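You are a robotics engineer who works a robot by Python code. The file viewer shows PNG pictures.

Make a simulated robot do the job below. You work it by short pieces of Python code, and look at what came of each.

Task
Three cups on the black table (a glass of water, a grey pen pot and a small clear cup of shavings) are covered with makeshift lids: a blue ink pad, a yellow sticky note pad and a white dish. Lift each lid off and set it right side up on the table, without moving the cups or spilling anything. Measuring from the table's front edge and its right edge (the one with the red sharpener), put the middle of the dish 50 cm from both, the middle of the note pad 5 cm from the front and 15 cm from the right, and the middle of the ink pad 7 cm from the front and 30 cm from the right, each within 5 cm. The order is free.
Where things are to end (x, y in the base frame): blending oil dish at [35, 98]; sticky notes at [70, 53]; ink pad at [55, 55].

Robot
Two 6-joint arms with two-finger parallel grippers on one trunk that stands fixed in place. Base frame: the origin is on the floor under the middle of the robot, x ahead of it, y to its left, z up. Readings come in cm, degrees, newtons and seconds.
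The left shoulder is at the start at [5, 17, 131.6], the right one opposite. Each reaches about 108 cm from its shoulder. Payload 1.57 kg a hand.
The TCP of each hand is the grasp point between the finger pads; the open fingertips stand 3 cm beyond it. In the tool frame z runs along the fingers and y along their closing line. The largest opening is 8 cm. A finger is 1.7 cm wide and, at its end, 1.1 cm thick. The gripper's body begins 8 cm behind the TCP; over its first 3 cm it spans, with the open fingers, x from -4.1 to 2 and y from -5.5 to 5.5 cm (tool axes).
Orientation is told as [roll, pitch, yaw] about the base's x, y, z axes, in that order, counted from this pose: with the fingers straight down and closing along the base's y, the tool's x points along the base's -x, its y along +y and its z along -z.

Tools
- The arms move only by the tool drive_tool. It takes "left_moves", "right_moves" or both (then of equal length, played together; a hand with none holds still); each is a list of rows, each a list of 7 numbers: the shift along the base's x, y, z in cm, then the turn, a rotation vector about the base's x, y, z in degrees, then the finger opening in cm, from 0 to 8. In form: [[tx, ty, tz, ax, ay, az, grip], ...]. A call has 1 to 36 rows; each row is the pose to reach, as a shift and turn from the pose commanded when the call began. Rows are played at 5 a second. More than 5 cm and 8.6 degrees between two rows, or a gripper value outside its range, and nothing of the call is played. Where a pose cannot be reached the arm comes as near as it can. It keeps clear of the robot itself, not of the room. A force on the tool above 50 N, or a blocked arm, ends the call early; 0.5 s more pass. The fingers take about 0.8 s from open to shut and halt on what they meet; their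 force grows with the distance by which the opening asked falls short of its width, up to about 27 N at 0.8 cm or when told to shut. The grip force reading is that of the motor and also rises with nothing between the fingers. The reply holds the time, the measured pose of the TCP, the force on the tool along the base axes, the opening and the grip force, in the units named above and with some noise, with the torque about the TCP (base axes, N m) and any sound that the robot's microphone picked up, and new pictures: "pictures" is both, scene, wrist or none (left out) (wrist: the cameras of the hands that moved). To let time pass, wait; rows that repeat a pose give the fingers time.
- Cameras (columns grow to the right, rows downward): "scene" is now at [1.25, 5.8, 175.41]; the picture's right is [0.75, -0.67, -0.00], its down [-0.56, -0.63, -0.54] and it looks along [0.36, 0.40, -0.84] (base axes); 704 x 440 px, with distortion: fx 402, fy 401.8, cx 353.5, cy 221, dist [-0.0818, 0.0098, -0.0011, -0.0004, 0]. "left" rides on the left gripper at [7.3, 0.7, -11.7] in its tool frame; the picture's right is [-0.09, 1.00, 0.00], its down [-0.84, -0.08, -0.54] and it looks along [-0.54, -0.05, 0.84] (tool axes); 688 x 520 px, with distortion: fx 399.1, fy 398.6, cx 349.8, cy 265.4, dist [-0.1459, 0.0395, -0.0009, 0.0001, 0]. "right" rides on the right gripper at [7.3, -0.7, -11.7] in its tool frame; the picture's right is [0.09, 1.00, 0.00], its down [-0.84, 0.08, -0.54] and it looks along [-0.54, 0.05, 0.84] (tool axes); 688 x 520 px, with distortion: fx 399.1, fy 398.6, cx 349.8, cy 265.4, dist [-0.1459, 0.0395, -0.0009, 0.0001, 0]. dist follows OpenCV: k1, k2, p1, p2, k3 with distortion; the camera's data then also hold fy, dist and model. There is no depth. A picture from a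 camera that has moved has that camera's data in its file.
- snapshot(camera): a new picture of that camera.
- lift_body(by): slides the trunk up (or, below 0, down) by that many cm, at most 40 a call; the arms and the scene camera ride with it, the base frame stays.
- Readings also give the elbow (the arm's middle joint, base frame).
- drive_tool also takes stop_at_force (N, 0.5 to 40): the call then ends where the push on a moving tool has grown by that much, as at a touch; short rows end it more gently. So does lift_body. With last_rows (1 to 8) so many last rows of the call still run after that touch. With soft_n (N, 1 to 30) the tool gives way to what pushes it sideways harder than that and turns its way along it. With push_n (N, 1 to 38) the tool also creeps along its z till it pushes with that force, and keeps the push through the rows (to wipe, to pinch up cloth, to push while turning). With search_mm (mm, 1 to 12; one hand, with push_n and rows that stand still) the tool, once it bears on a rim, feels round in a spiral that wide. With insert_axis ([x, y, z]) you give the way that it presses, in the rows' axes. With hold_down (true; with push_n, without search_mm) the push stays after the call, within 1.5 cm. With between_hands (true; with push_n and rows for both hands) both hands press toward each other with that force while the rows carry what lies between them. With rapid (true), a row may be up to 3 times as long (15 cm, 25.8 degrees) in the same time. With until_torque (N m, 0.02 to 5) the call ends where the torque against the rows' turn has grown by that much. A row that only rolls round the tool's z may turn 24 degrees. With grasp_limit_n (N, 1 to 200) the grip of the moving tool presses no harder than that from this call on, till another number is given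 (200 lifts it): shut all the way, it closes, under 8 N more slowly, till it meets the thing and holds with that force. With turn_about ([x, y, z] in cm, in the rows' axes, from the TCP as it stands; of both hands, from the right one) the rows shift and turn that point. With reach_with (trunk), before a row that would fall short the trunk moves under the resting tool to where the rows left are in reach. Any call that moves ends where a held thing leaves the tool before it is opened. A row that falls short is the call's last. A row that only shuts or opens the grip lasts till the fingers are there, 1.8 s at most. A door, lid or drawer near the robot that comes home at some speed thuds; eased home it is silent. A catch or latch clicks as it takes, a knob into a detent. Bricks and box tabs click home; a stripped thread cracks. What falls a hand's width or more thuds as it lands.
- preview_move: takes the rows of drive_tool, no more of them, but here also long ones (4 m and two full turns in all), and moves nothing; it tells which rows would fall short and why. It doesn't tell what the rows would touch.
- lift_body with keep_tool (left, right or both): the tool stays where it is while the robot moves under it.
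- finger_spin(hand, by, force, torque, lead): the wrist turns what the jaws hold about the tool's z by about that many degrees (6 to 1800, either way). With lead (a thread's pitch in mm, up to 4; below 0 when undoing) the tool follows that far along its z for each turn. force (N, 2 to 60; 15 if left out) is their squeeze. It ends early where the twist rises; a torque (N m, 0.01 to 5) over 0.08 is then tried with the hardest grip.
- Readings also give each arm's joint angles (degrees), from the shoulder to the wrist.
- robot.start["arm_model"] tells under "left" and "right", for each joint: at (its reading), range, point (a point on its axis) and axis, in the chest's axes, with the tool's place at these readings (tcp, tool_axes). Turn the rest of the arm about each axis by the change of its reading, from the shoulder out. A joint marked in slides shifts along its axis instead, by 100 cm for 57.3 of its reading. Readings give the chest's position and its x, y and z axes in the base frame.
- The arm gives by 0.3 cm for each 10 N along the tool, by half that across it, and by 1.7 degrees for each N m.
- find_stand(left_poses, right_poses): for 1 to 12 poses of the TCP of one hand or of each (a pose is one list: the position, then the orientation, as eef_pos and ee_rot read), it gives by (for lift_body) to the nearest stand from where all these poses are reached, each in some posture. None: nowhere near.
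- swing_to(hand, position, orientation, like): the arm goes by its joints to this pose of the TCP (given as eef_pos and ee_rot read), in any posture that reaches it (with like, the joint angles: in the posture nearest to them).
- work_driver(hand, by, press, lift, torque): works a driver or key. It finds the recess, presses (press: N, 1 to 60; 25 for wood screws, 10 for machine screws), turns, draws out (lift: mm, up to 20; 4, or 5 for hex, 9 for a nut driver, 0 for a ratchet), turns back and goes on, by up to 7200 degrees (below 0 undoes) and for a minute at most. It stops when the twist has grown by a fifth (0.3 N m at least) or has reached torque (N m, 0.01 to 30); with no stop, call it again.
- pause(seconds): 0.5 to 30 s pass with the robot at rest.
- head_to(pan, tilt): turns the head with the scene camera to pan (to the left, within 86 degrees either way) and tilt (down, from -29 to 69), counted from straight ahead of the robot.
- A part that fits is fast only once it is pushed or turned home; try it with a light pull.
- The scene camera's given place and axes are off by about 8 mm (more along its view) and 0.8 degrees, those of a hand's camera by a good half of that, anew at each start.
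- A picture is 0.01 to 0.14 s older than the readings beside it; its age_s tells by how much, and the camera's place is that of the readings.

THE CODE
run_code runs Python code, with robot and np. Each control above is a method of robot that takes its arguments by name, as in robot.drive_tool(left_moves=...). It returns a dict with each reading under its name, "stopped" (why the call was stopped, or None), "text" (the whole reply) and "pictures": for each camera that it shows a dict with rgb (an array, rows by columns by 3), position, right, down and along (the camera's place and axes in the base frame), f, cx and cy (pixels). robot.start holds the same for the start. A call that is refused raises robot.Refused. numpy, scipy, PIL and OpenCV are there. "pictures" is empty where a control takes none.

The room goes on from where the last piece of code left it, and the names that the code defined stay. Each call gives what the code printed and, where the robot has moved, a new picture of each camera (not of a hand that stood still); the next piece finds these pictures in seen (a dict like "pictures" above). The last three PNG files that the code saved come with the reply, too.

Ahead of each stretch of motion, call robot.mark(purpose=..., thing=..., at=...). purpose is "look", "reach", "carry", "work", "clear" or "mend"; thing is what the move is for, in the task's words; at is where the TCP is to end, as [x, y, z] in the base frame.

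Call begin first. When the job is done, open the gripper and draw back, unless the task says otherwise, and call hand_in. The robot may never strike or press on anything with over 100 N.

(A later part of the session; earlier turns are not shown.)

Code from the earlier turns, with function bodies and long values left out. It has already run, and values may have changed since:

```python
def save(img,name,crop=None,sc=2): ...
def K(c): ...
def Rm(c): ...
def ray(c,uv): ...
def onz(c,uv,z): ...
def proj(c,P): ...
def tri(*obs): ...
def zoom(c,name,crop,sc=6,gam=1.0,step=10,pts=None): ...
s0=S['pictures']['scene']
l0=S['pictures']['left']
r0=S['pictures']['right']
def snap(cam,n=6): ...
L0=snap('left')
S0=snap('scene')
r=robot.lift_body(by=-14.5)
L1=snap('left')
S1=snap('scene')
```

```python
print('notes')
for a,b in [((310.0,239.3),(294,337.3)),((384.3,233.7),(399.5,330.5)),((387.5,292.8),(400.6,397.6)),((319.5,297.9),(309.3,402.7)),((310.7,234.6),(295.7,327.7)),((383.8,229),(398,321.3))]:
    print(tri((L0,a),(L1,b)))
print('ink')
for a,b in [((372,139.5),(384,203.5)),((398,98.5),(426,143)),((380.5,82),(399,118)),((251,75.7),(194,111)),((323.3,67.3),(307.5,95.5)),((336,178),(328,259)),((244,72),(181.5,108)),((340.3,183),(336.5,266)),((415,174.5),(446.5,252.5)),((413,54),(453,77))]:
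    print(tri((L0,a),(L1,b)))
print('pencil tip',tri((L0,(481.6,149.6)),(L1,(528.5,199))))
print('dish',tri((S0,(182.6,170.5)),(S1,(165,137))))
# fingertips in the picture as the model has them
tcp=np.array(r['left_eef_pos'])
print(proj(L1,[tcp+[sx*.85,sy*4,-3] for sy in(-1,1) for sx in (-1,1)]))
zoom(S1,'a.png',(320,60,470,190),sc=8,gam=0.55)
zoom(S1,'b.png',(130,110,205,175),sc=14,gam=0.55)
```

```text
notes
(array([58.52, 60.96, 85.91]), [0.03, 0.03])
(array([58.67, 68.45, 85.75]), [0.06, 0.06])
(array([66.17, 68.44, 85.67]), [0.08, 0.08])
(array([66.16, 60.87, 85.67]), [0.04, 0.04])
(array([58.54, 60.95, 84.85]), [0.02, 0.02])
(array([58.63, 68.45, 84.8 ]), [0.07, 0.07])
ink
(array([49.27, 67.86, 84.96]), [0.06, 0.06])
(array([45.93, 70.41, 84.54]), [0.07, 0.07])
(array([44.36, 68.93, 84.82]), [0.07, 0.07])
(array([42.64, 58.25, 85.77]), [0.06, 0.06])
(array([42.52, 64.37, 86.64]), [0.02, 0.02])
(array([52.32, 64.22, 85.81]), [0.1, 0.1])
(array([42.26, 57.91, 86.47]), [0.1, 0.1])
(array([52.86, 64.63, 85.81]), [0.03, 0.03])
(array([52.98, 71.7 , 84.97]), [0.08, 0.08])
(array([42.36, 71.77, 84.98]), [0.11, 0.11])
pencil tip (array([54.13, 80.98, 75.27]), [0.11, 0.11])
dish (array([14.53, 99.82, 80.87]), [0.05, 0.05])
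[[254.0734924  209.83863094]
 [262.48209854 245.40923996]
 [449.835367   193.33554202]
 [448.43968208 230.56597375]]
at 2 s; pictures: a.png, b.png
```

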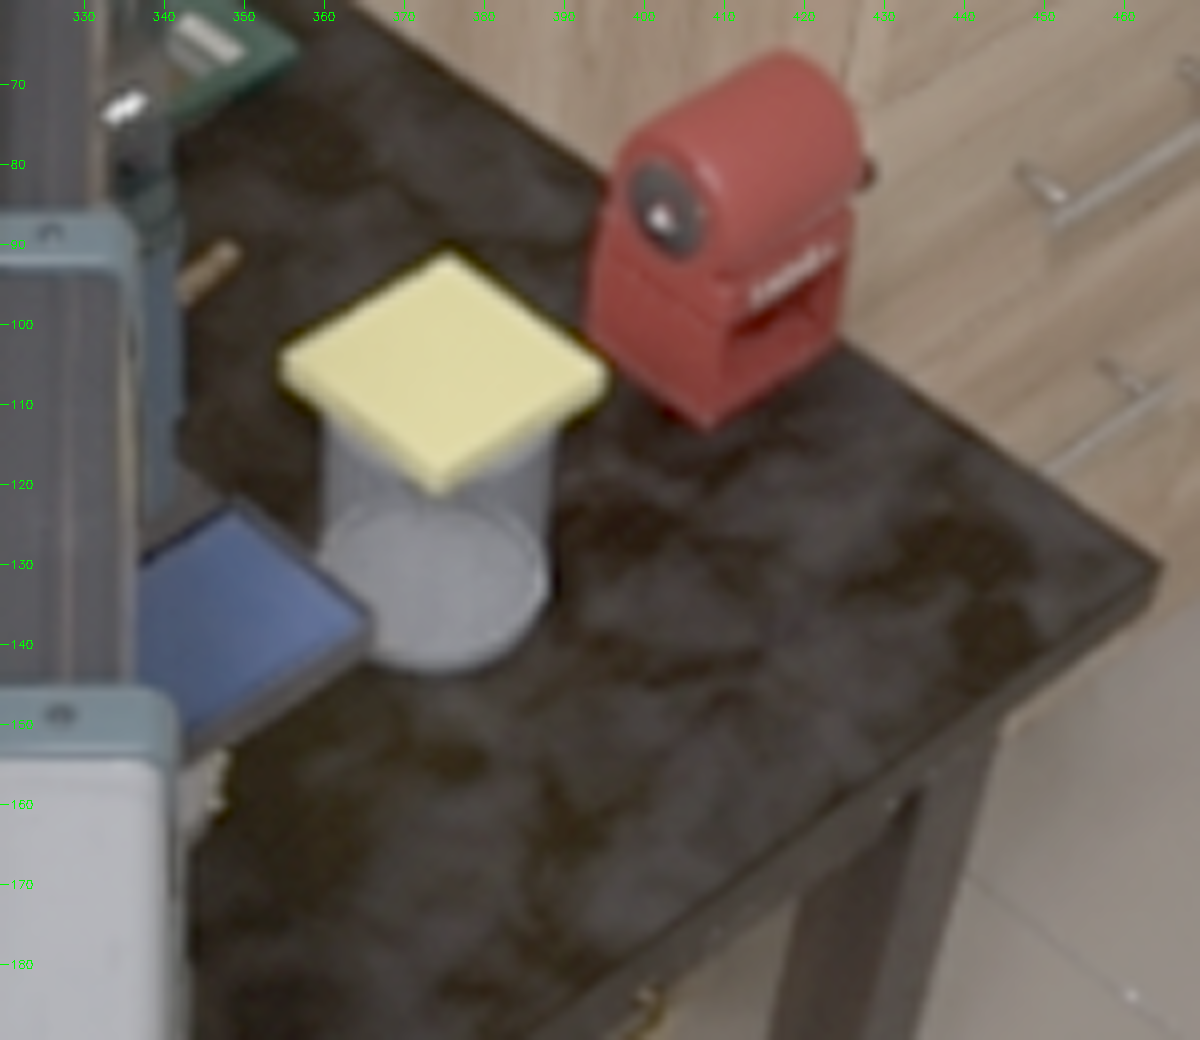

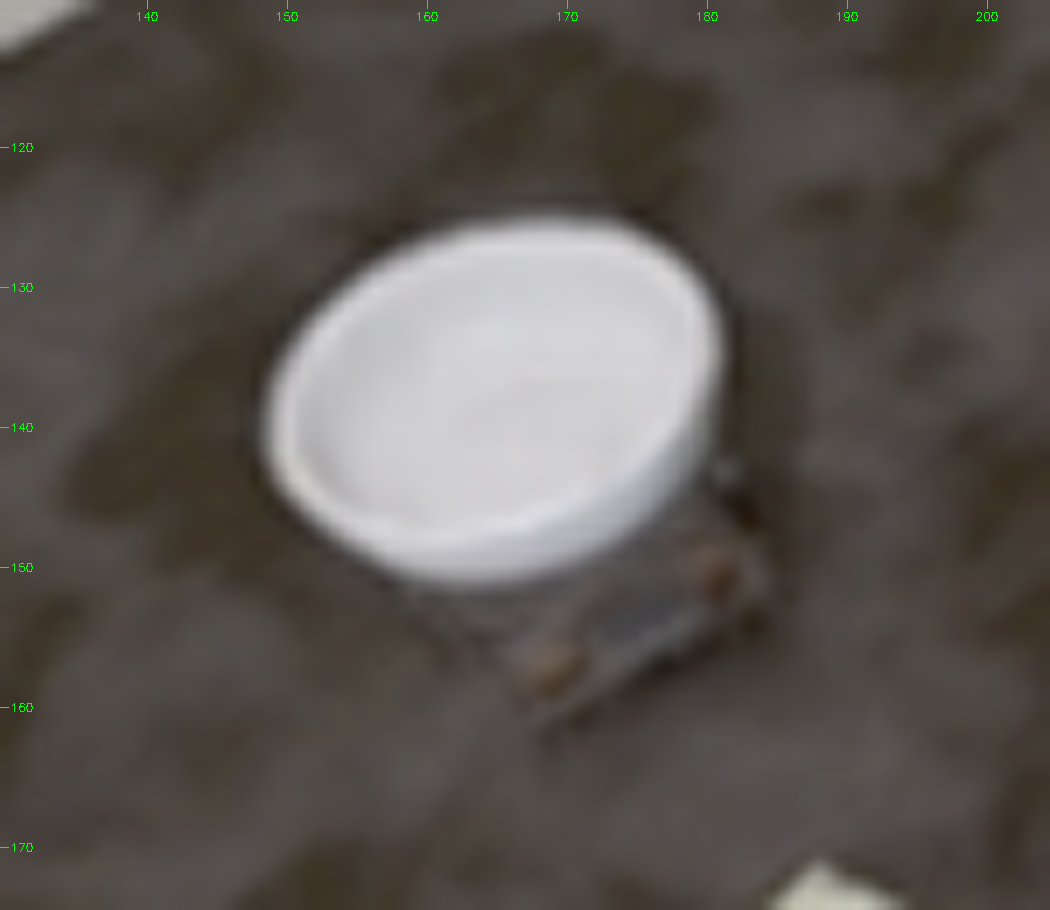

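```python
from scipy.spatial.transform import Rotation as Rot
def rows(d,rot=(0,0,0),g=8,g0=None,step=3.0,astep=6.0,nmin=1):
    d=np.array(d,float);rot=np.array(rot,float)
    n=int(max(nmin,np.ceil(1.5*np.linalg.norm(d)/step),np.ceil(1.5*np.linalg.norm(rot)/astep)))
    out=[]
    for i in range(1,n+1):
        t=i/n;s=3*t*t-2*t**3
        gg=g if g0 is None else g0+(g-g0)*s
        out.append([*map(float,d*s),*map(float,rot*s),float(gg)])
    return out
def st(r):
    print({k:r[k] for k in ('stopped','t','left_eef_pos','left_ee_rot','left_wrist_force','left_torque','left_width','left_finger_force','left_joint angles','chest position','trunk travel left (down, up)')})
    for l in r['text'].splitlines():
        if not l.startswith(('left_','right_','t:','trunk travel','chest','head pan')): print('  >',l)
r=robot.drive_tool(left_moves=rows([15.7,-1.05,0]));st(r)
L2=snap('left');S2=snap('scene')
print(L2['position'],L2['along'])
zoom(L2,'a.png',(220,70,480,270),sc=5,gam=0.8,step=10)
zoom(S2,'b.png',(260,90,400,200),sc=9,gam=0.55)
```

```text
{'stopped': None, 't': 4.0, 'left_eef_pos': [62.64, 64.87, 94.81], 'left_ee_rot': [-0.1, 0.2, 0.0], 'left_wrist_force': [0.7, 0.6, -0.1], 'left_torque': [-0.05, 0.02, -0.03], 'left_width': 8.0, 'left_finger_force': 0.0, 'left_joint angles': [39.8, 0.0, 9.3, 10.7, 0.0, -90.1, -39.8], 'chest position': [0.2, -0.0, 117.03], 'trunk travel left (down, up)': [-67.6, 29.4]}
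  > left joints allow a turn about the tool's z of: [130.0, -210.0]
[ 55.23  65.67 106.63] [ 0.5357 -0.052  -0.8428]
at 4 s; pictures: scene, left, a.png, b.png
```

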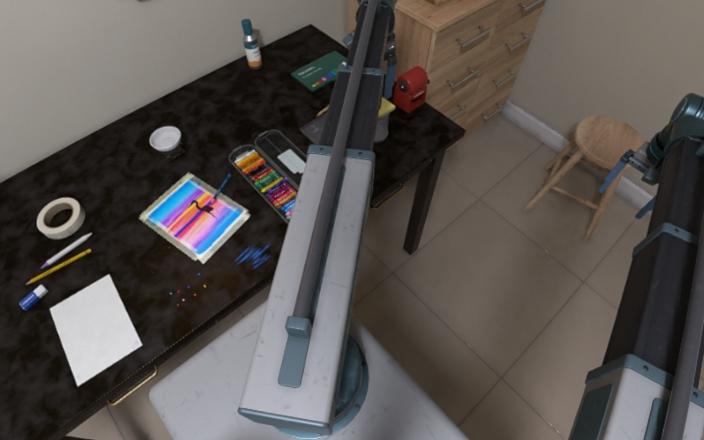

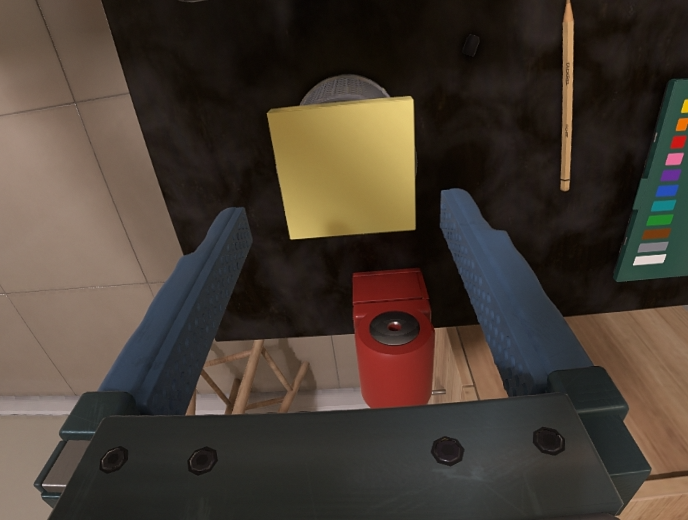

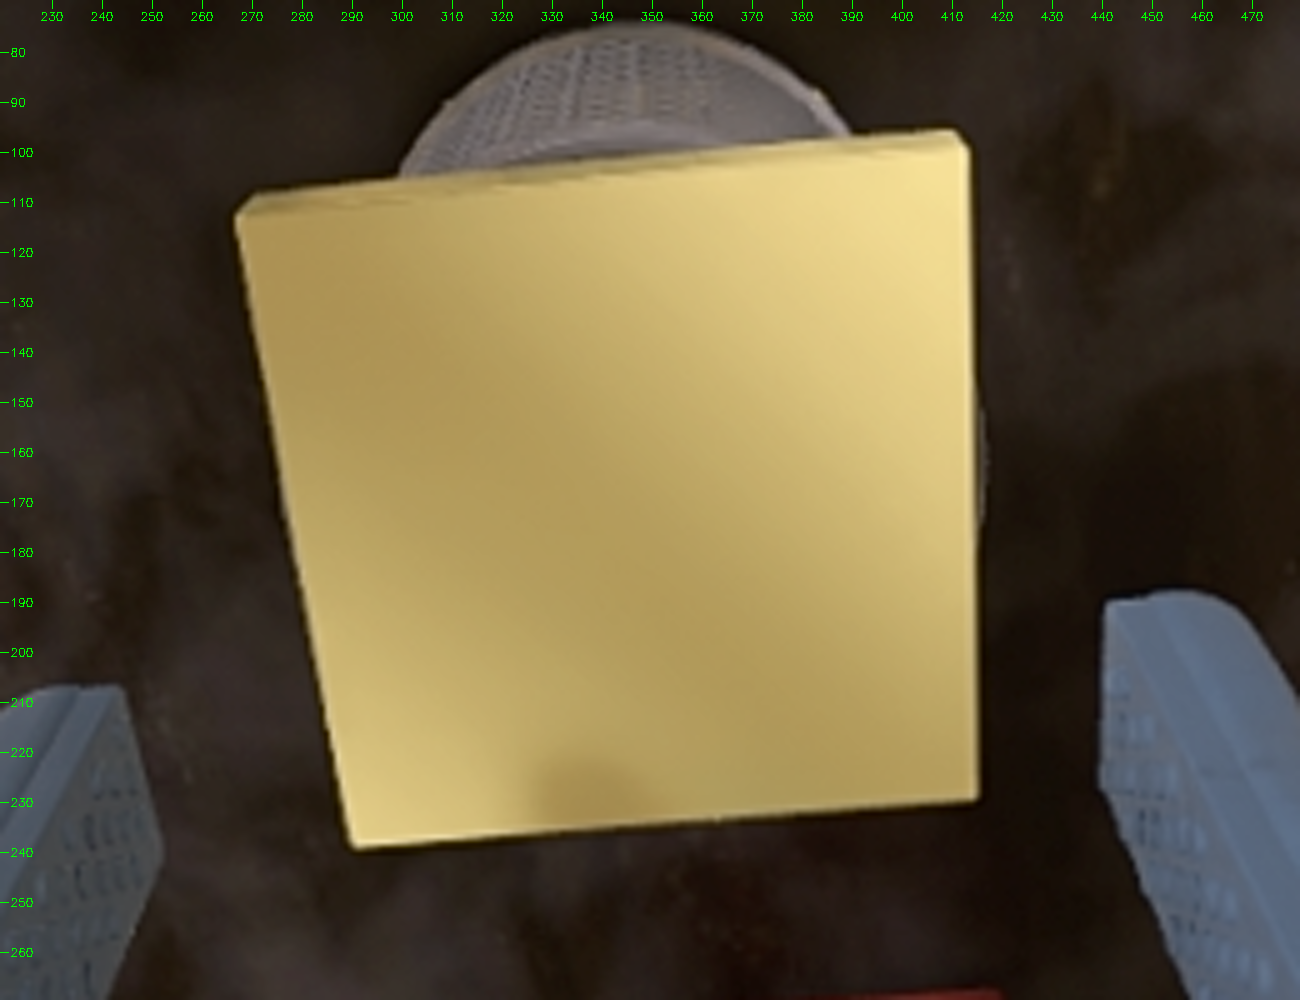

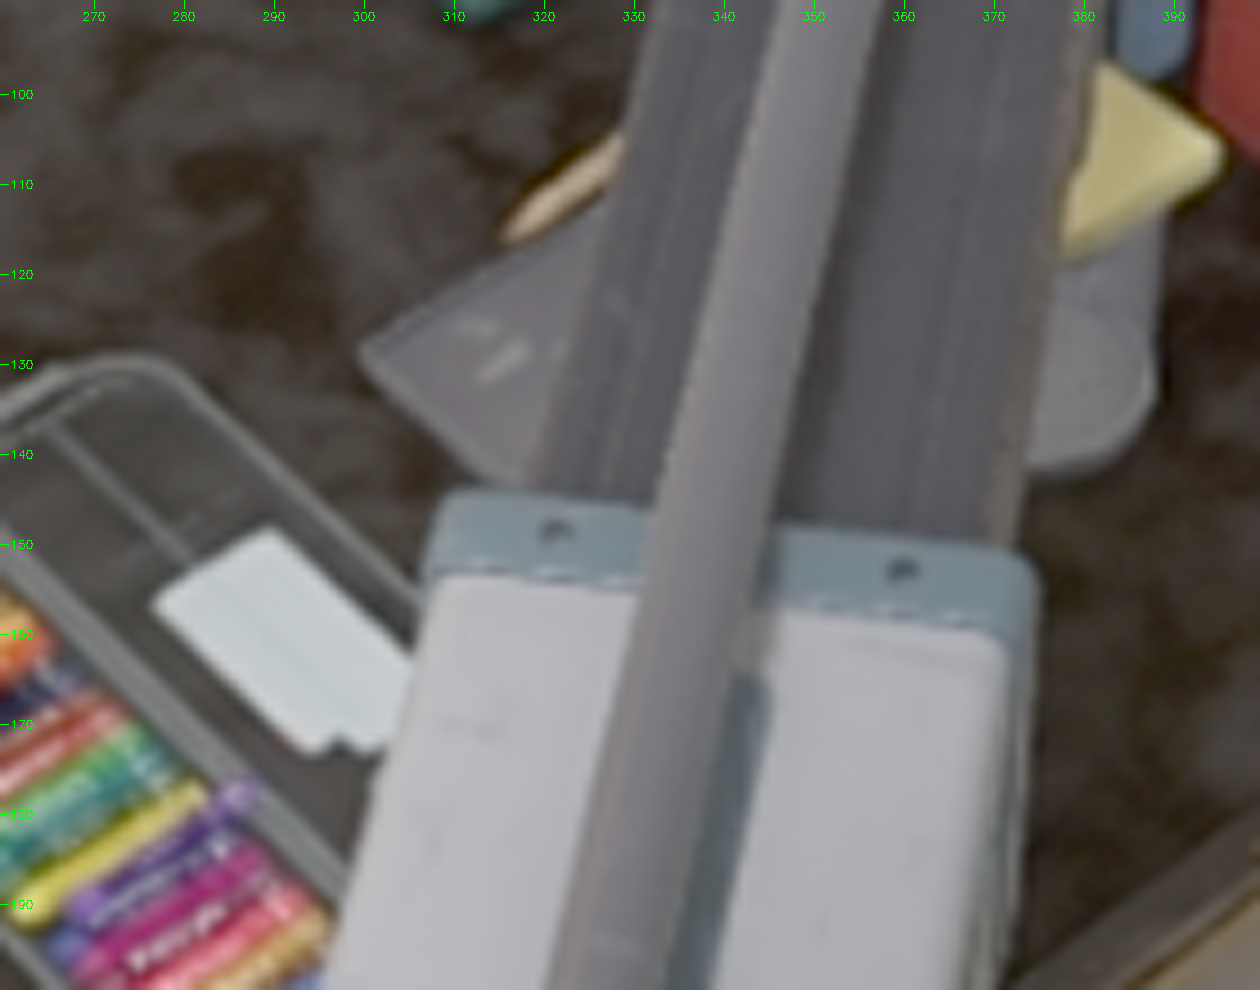

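```python
obs=[((310.0,239.3),(294,337.3),(266.5,112.3)),((384.3,233.7),(399.5,330.5),(413.6,99)),((387.5,292.8),(400.6,397.6),(415.4,229.6)),((319.5,297.9),(309.3,402.7),(289.8,239.7))]
for a,b,c in obs: print(tri((L0,a),(L1,b),(L2,c)),tri((L1,b),(L2,c)),onz(L2,c,85.85).round(2))
print('arc',onz(L2,(195,1),75),proj(L0,onz(L2,(195,1),75)),proj(S1,onz(L2,(195,1),75)))
print('pencil tip',tri((L0,(481.6,149.6)),(L1,(528.5,199)),(L2,(569,0))))
FT=[(244,206.5),(252.3,241),(440.6,189.8),(439.3,226)]
for dz in (14.5,14.6,14.7,14.8):
    print(dz,[onz(L2,p,L2['position'][2]-dz).round(2) for p in FT])
print('rim',onz(L2,(417.3,162),84.8),onz(L2,(275.5,170),84.8))
print('grey thing',onz(S1,(347,158),75),onz(S0,(347,191),75),tri((S1,(347,158)),(S0,(347,191))))
zoom(L2,'a.png',(140,0,340,60),sc=7,gam=0.5,step=10)
```

```text
(array([58.9 , 60.88, 85.39]), [0.09, 0.09, 0.07]) (array([58.94, 60.87, 85.43]), [0.07, 0.07]) [58.87 61.03 85.85]
(array([58.96, 68.49, 85.37]), [0.09, 0.08, 0.05]) (array([58.99, 68.47, 85.42]), [0.05, 0.05]) [58.91 68.47 85.85]
(array([66.48, 68.48, 85.38]), [0.11, 0.1, 0.07]) (array([66.53, 68.45, 85.4 ]), [0.07, 0.07]) [66.3  68.45 85.85]
(array([66.52, 60.82, 85.33]), [0.08, 0.09, 0.08]) (array([66.59, 60.8 , 85.31]), [0.07, 0.07]) [66.3  61.   85.85]
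arc [52.42980713 54.93973951 75.        ] [[260.47917832 154.56664664]] [[373.30523978 172.48279391]]
pencil tip (array([54.46, 81.32, 74.55]), [0.16, 0.13, 0.14])
14.5 [array([61.28, 60.83, 92.13]), array([62.87, 60.82, 92.13]), array([61.29, 68.61, 92.13]), array([62.88, 68.59, 92.13])]
14.6 [array([61.33, 60.8 , 92.03]), array([62.92, 60.79, 92.03]), array([61.34, 68.63, 92.03]), array([62.93, 68.61, 92.03])]
14.7 [array([61.37, 60.76, 91.93]), array([62.97, 60.75, 91.93]), array([61.38, 68.65, 91.93]), array([62.98, 68.63, 91.93])]
14.8 [array([61.41, 60.73, 91.83]), array([63.03, 60.72, 91.83]), array([61.42, 68.67, 91.83]), array([63.03, 68.65, 91.83])]
rim [62.56647143 68.74767865 84.8       ] [62.29439588 60.70484592 84.8       ]
grey thing [50.50720171 63.72727217 75.        ] [49.8828993  63.30733859 75.        ] (array([47.35, 60.16, 80.39]), [0.1, 0.1])
at 4 s; pictures: a.png
```

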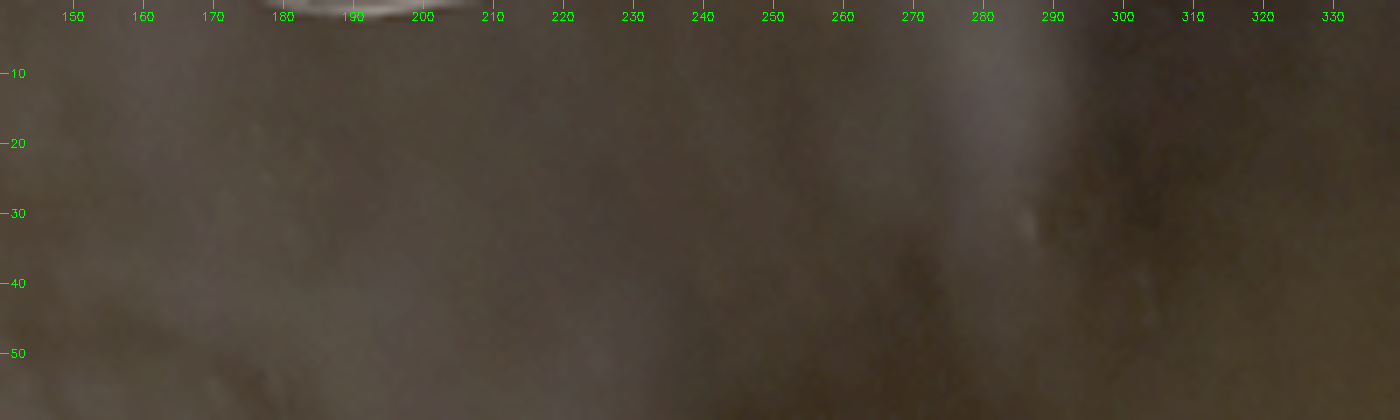

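```python
r=robot.lift_body(by=-5.7);st(r)
L3=snap('left')
print(L3['position'],L3['along'])
zoom(L3,'a.png',(210,110,480,320),sc=5,gam=0.8,step=10)
```

```text
{'stopped': None, 't': 5.2, 'left_eef_pos': [62.6, 64.94, 89.16], 'left_ee_rot': [-0.1, 0.1, 0.0], 'left_wrist_force': [0.6, 0.3, -0.3], 'left_torque': [-0.01, 0.0, -0.01], 'left_width': 8.0, 'left_finger_force': 0.0, 'left_joint angles': [39.8, 0.0, 9.2, 10.7, 0.0, -90.1, -39.8], 'chest position': [0.25, 0.16, 111.47], 'trunk travel left (down, up)': [-61.9, 35.1]}
[ 55.22  65.6  101.02] [ 0.5387 -0.0513 -0.8409]
at 5 s; pictures: scene, right, left, a.png
```

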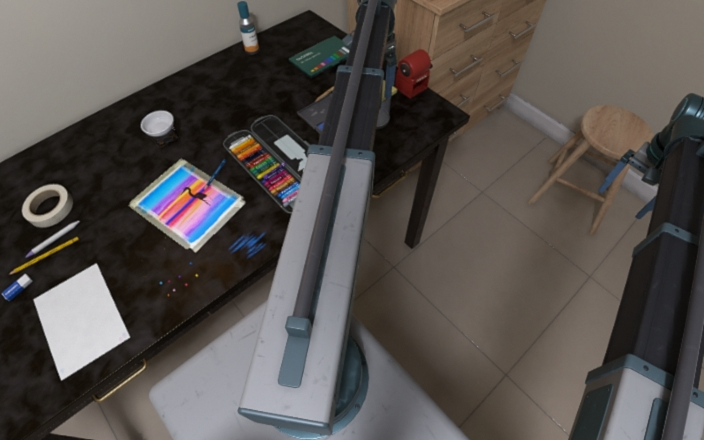

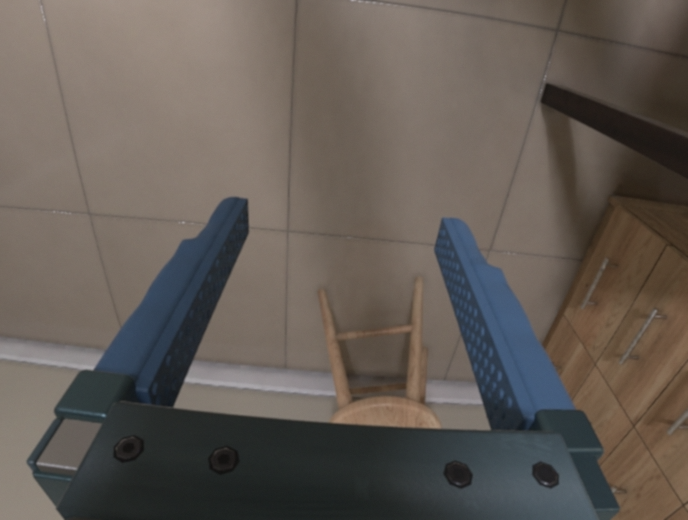

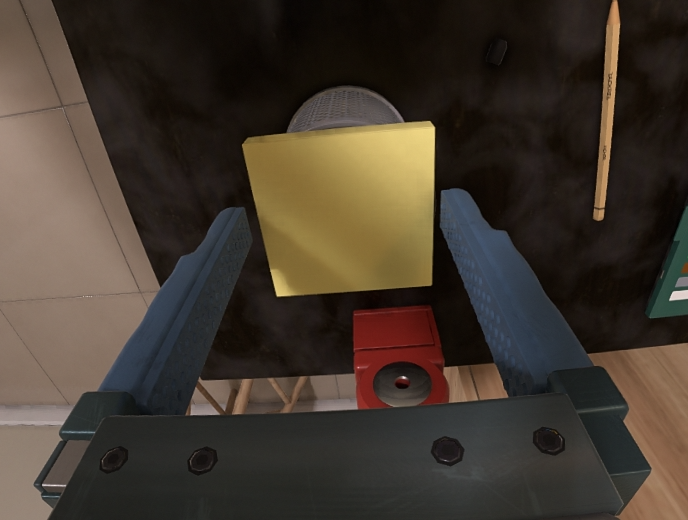

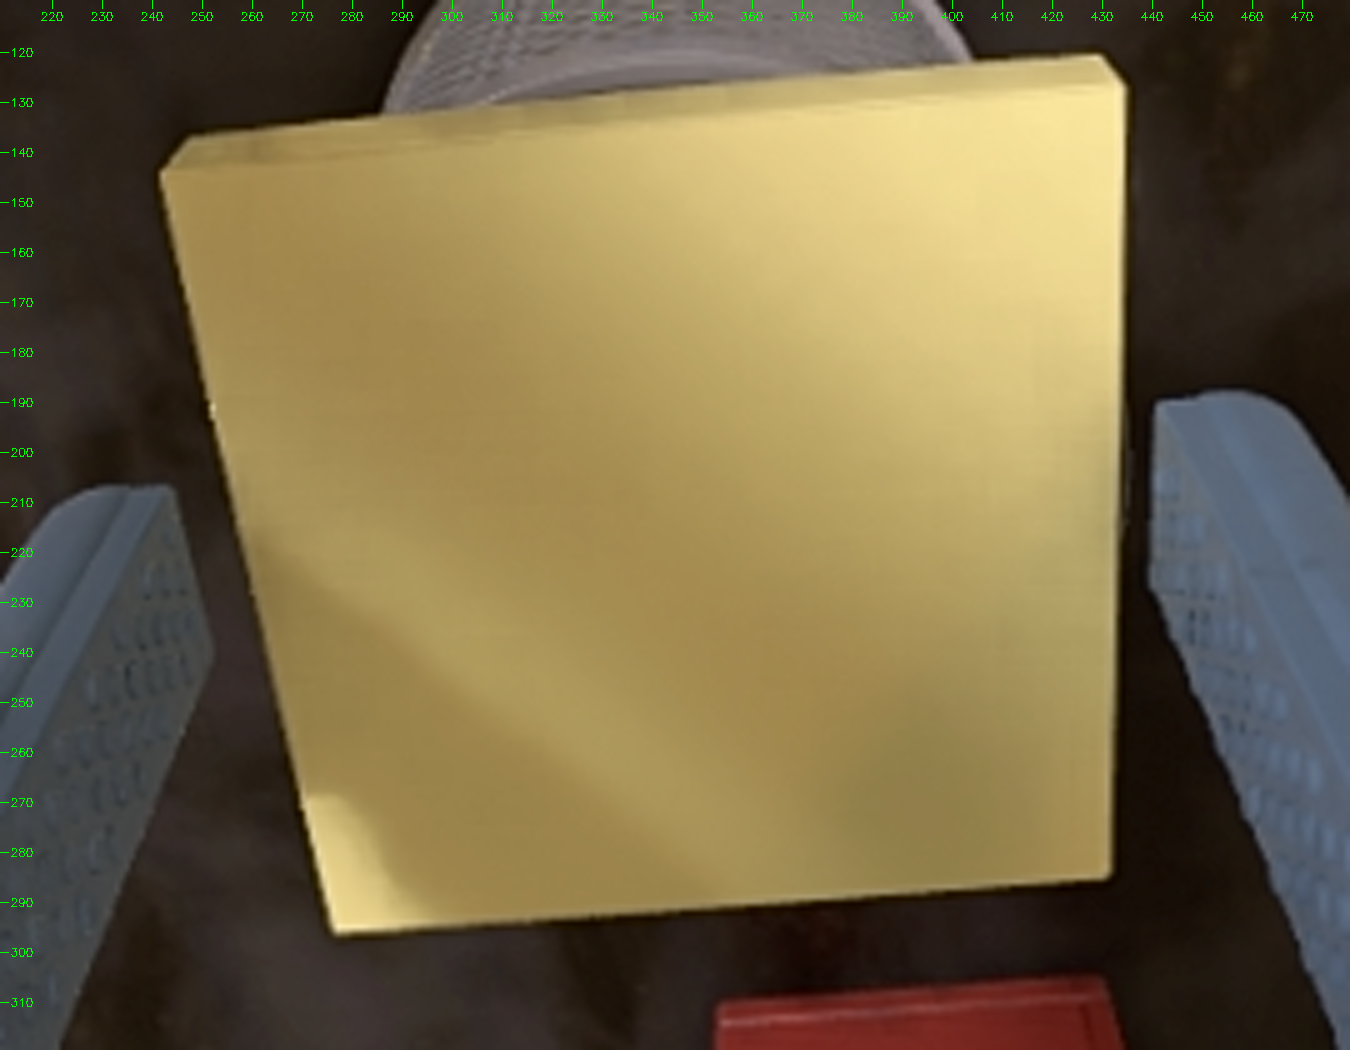

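```python
c3=[(241.5,144.3),(435,127),(431.8,285),(276.2,296.8)]
for z in (85.3,85.4,85.5): print(z,[onz(L3,p,z).round(2) for p in c3])
for p,o in zip(c3,obs): print(tri((L3,p),(L2,o[2]),(L1,o[1])))
for dz in (14.7,14.9):
    print(dz,[onz(L3,p,L3['position'][2]-dz).round(2) for p in FT])
for z in (84.4,84.5): print([onz(L3,p,z).round(2) for p in [(247.5,136.8),(430,120.3)]])
```

```text
85.3 [array([59.16, 60.85, 85.3 ]), array([59.19, 68.54, 85.3 ]), array([66.78, 68.51, 85.3 ]), array([66.81, 60.83, 85.3 ])]
85.4 [array([59.14, 60.88, 85.4 ]), array([59.16, 68.52, 85.4 ]), array([66.71, 68.49, 85.4 ]), array([66.74, 60.86, 85.4 ])]
85.5 [array([59.11, 60.91, 85.5 ]), array([59.14, 68.5 , 85.5 ]), array([66.63, 68.48, 85.5 ]), array([66.67, 60.89, 85.5 ])]
(array([59.05, 60.85, 85.32]), [0.1, 0.11, 0.08])
(array([59.08, 68.5 , 85.34]), [0.1, 0.08, 0.07])
(array([66.6 , 68.46, 85.39]), [0.09, 0.07, 0.09])
(array([66.7 , 60.8 , 85.27]), [0.12, 0.1, 0.1])
14.7 [array([61.43, 60.69, 86.32]), array([63.04, 60.68, 86.32]), array([61.42, 68.59, 86.32]), array([63.03, 68.58, 86.32])]
14.9 [array([61.51, 60.63, 86.12]), array([63.14, 60.62, 86.12]), array([61.51, 68.64, 86.12]), array([63.14, 68.62, 86.12])]
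[array([59.1, 60.9, 84.4]), array([59.12, 68.5 , 84.4 ])]
[array([59.08, 60.93, 84.5 ]), array([59.1 , 68.48, 84.5 ])]
at 5 s; pictures: none, as the robot has not moved
```

```python
r=robot.lift_body(by=-1.45,stop_at_force=3);st(r)
L4=snap('left')
print(L4['position'],L4['along'])
zoom(L4,'a.png',(210,110,480,330),sc=5,gam=0.8,step=10)
```

```text
{'stopped': 'the force on the tool changed by as much as was asked; the commanded pose is now the measured one', 't': 7.0, 'left_eef_pos': [62.44, 64.94, 87.74], 'left_ee_rot': [0.0, 0.1, 0.0], 'left_wrist_force': [-0.6, 0.3, 1.8], 'left_torque': [0.07, -0.03, 0.01], 'left_width': 7.99, 'left_finger_force': 0.1, 'left_joint angles': [39.8, 0.0, 9.2, 10.7, -0.1, -90.0, -39.8], 'chest position': [0.05, 0.18, 109.96], 'trunk travel left (down, up)': [-60.5, 36.5]}
  > stopped: the force on the tool changed by as much as was asked; the commanded pose is now the measured one
[55.17 65.69 99.52] [ 0.5381 -0.0494 -0.8414]
at 7 s; pictures: scene, right, left, a.png
```

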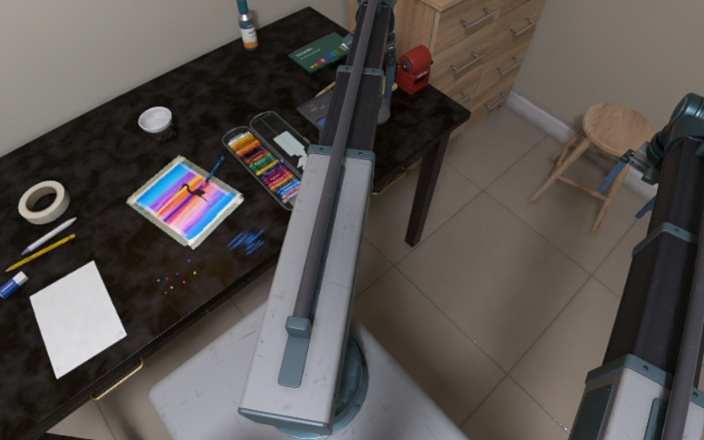

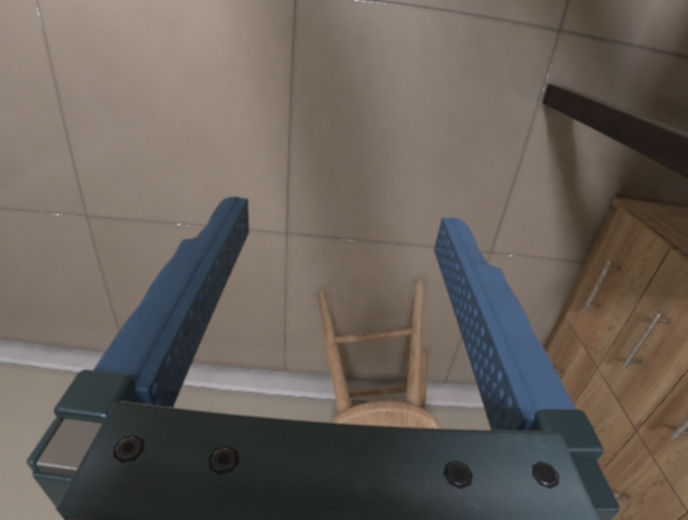

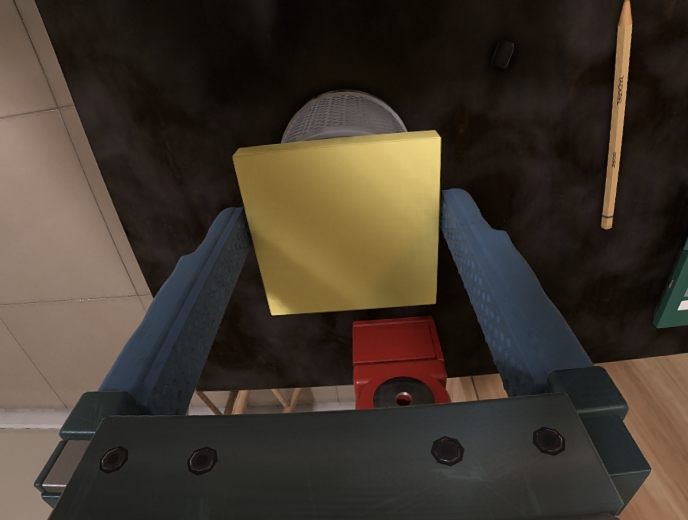

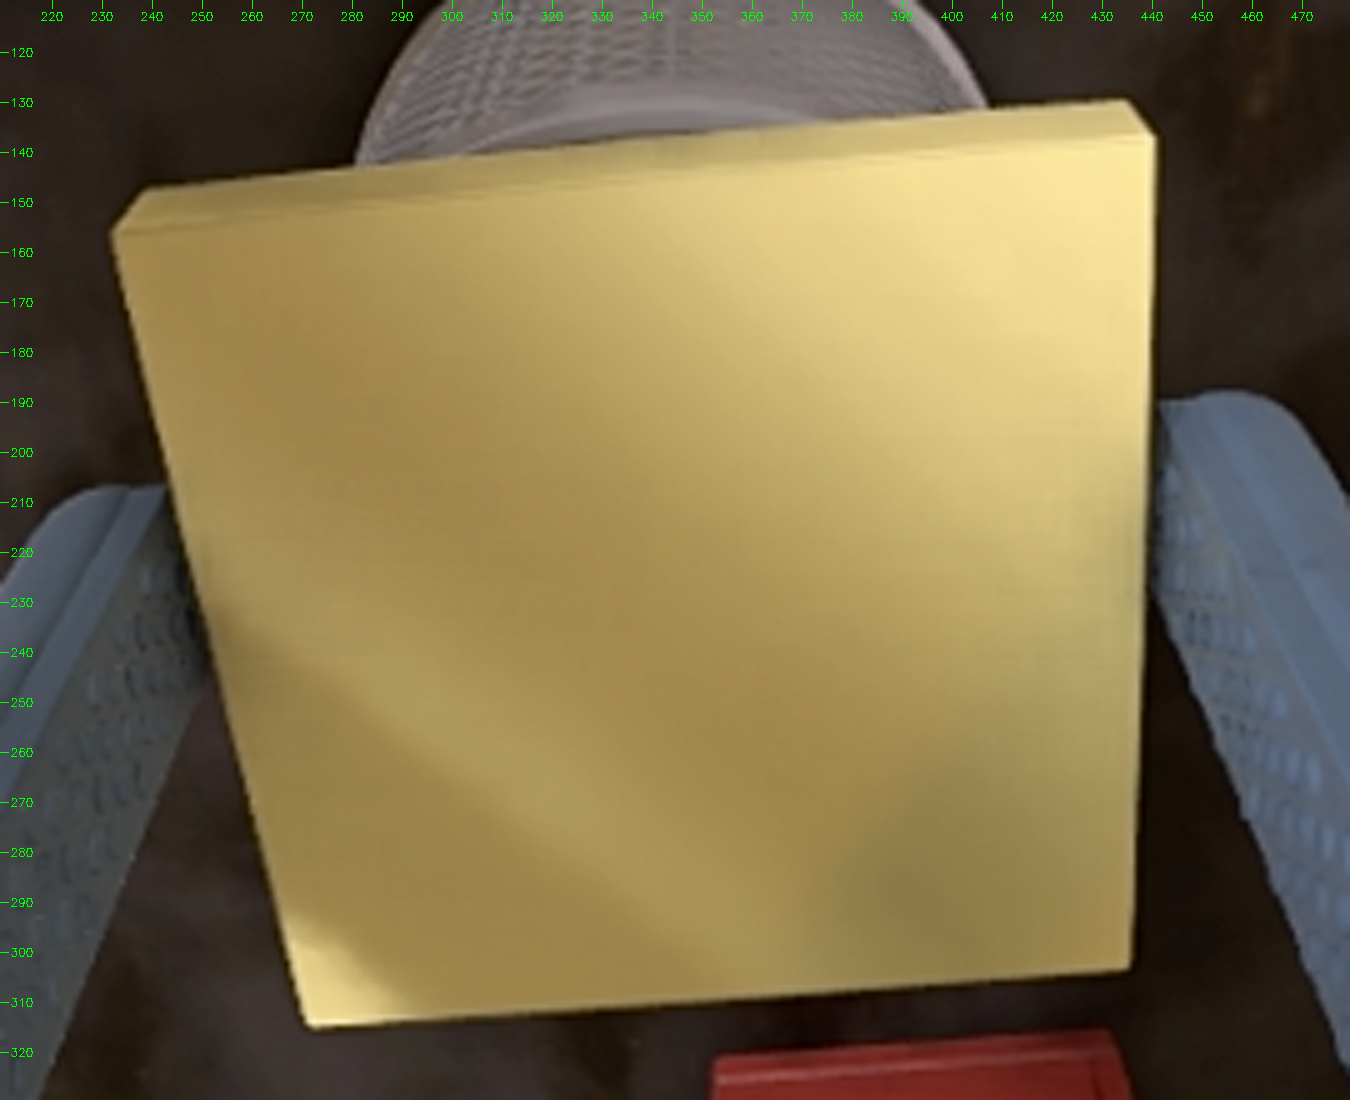

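```python
print([onz(L4,p,85.4).round(2) for p in [(231.8,156.3),(440.8,137),(435.7,303.2),(271.2,315)]])
r=robot.lift_body(by=0.2);st(r)
r=robot.drive_tool(left_moves=[[0,0,0,0,0,0,0]],grasp_limit_n=10);st(r)
L5=snap('left')
zoom(L5,'a.png',(210,70,480,330),sc=4,gam=0.8,step=10)
```

```text
[array([59.09, 61.01, 85.4 ]), array([59.1 , 68.58, 85.4 ]), array([66.59, 68.54, 85.4 ]), array([66.57, 61.  , 85.4 ])]
{'stopped': None, 't': 7.5, 'left_eef_pos': [62.58, 64.91, 88.03], 'left_ee_rot': [-0.1, 0.1, 0.0], 'left_wrist_force': [-0.2, 0.5, -0.7], 'left_torque': [0.0, -0.01, 0.04], 'left_width': 8.0, 'left_finger_force': 0.0, 'left_joint angles': [39.9, 0.0, 9.3, 10.7, 0.0, -90.0, -39.9], 'chest position': [0.07, 0.14, 110.17], 'trunk travel left (down, up)': [-60.7, 36.3]}
{'stopped': None, 't': 9.3, 'left_eef_pos': [62.58, 64.88, 88.02], 'left_ee_rot': [-0.2, 0.2, 0.0], 'left_wrist_force': [-0.5, -0.6, 1.2], 'left_torque': [-0.06, 0.06, 0.02], 'left_width': 7.54, 'left_finger_force': 8.4, 'left_joint angles': [39.9, 0.0, 9.3, 10.7, 0.1, -90.2, -39.9], 'chest position': [0.07, 0.14, 110.16], 'trunk travel left (down, up)': [-60.7, 36.3]}
  > left joints allow a turn about the tool's z of: [130.0, -210.0]
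at 9 s; pictures: scene, left, a.png
```

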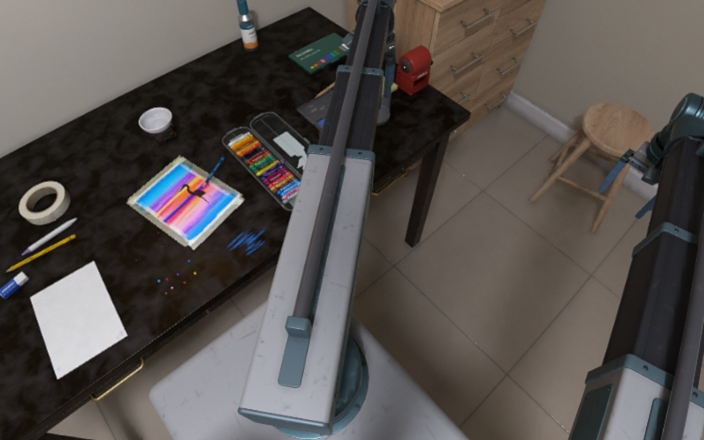

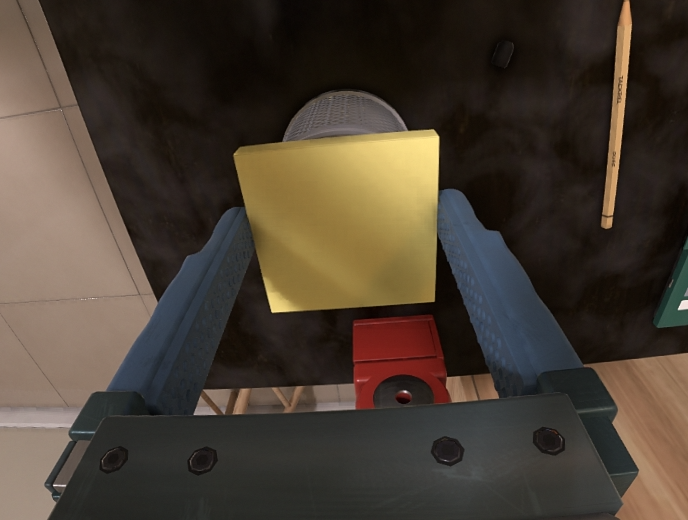

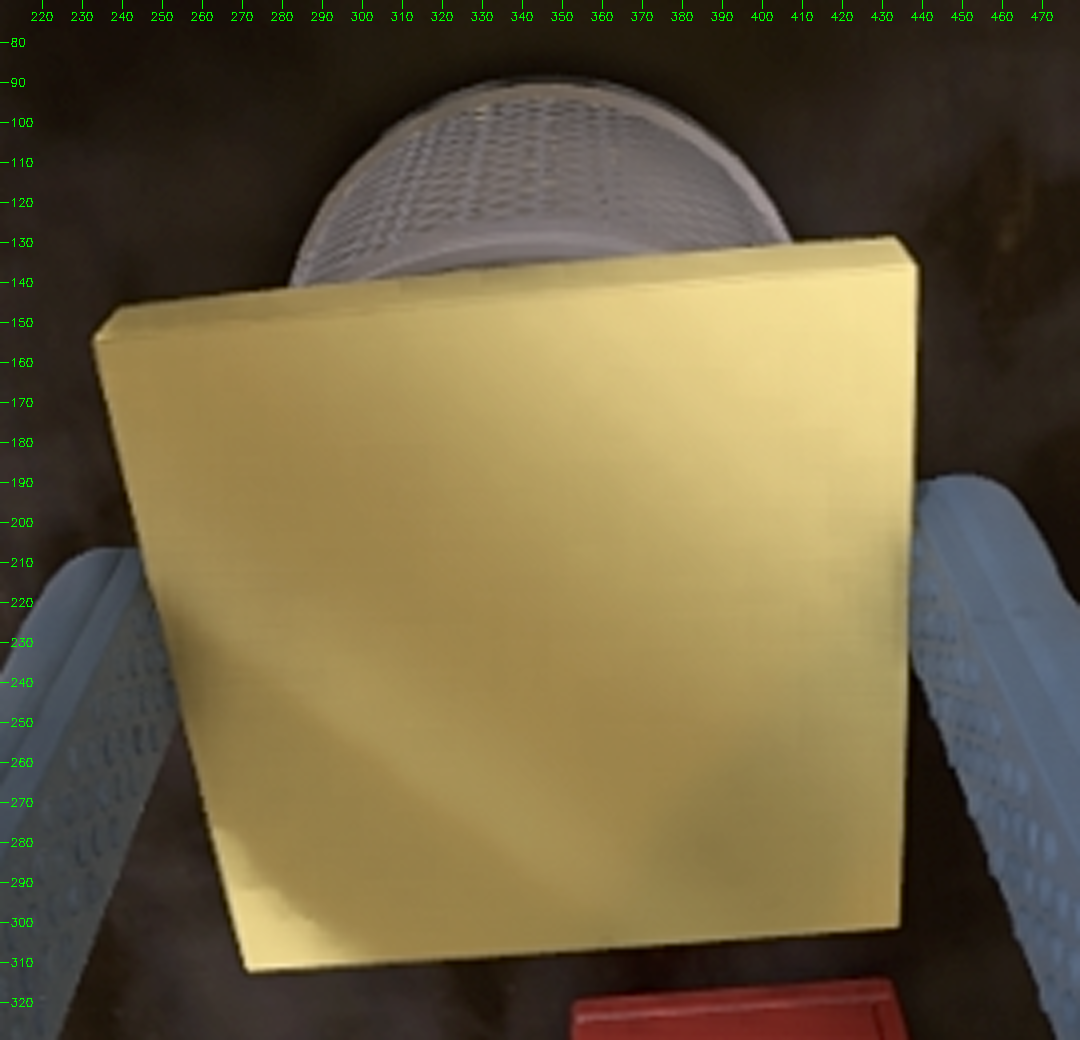

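```python
robot.mark(purpose="carry",thing="yellow sticky note pad",at=[69.8,53.3,78])
r=robot.lift_body(by=3);st(r)
```

```text
{'stopped': None, 't': 10.3, 'left_eef_pos': [62.55, 65.07, 91.08], 'left_ee_rot': [-0.2, 0.1, 0.0], 'left_wrist_force': [-0.1, 0.0, 0.2], 'left_torque': [0.0, 0.0, -0.01], 'left_width': 7.54, 'left_finger_force': 8.0, 'left_joint angles': [39.9, 0.0, 9.3, 10.7, 0.1, -90.1, -39.9], 'chest position': [0.32, 0.13, 113.13], 'trunk travel left (down, up)': [-63.7, 33.3]}
at 10 s; pictures: scene, right, left
```

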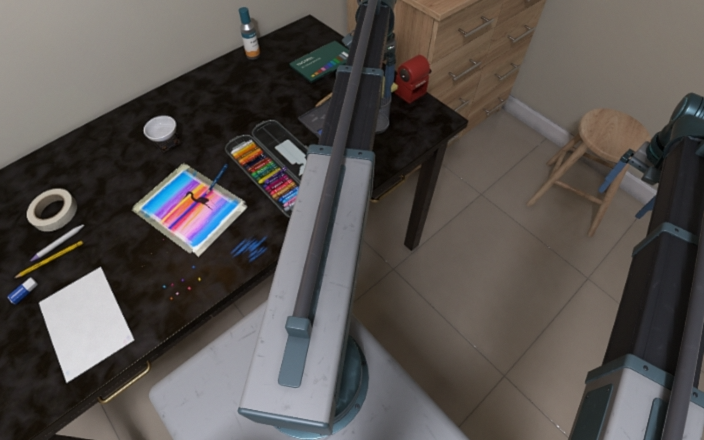

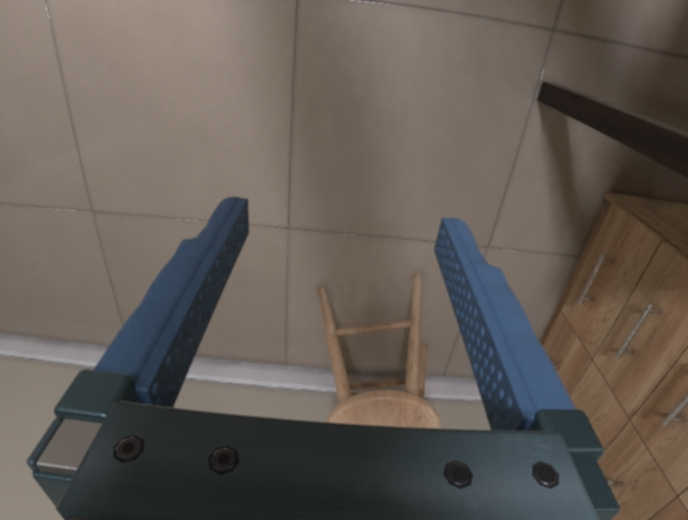

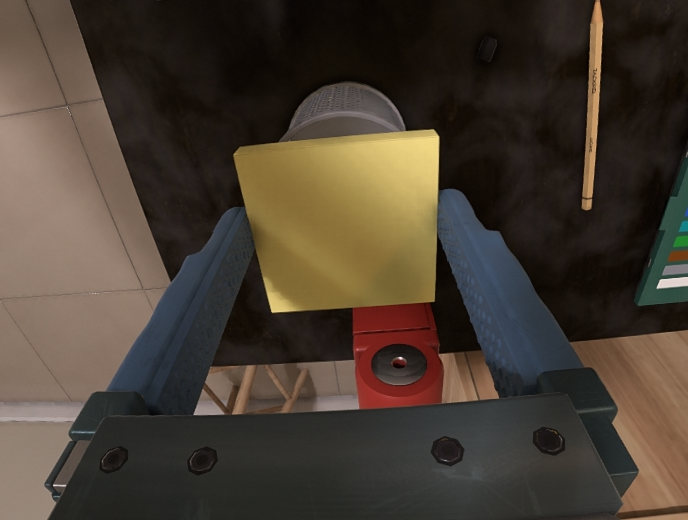

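```python
r=robot.drive_tool(left_moves=rows([7.2,-11.6,0],g=0));st(r)
L6=snap('left',2);S6=snap('scene')
r=robot.lift_body(by=-11.8);st(r)
L7=snap('left',2);S7=snap('scene')
zoom(S6,'a.png',(280,60,420,180),sc=9,gam=0.55)
zoom(S7,'b.png',(280,20,420,150),sc=9,gam=0.55)
```

```text
{'stopped': None, 't': 12.1, 'left_eef_pos': [69.7, 53.48, 90.96], 'left_ee_rot': [-0.1, 0.2, 0.0], 'left_wrist_force': [0.2, 0.8, -0.5], 'left_torque': [0.03, 0.04, 0.02], 'left_width': 7.54, 'left_finger_force': 8.2, 'left_joint angles': [29.4, 0.0, 9.1, 10.5, 0.1, -90.1, -29.4], 'chest position': [0.33, 0.1, 113.13], 'trunk travel left (down, up)': [-63.7, 33.3]}
  > left joints allow a turn about the tool's z of: [140.0, -200.0]
{'stopped': None, 't': 14.0, 'left_eef_pos': [69.56, 53.48, 79.3], 'left_ee_rot': [0.1, 0.0, -0.1], 'left_wrist_force': [0.4, -0.6, -0.7], 'left_torque': [-0.01, -0.02, 0.03], 'left_width': 7.54, 'left_finger_force': 7.9, 'left_joint angles': [29.4, 0.0, 9.1, 10.4, -0.1, -89.8, -29.4], 'chest position': [0.06, 0.1, 101.46], 'trunk travel left (down, up)': [-51.9, 45.1]}
at 14 s; pictures: scene, right, left, a.png, b.png
```

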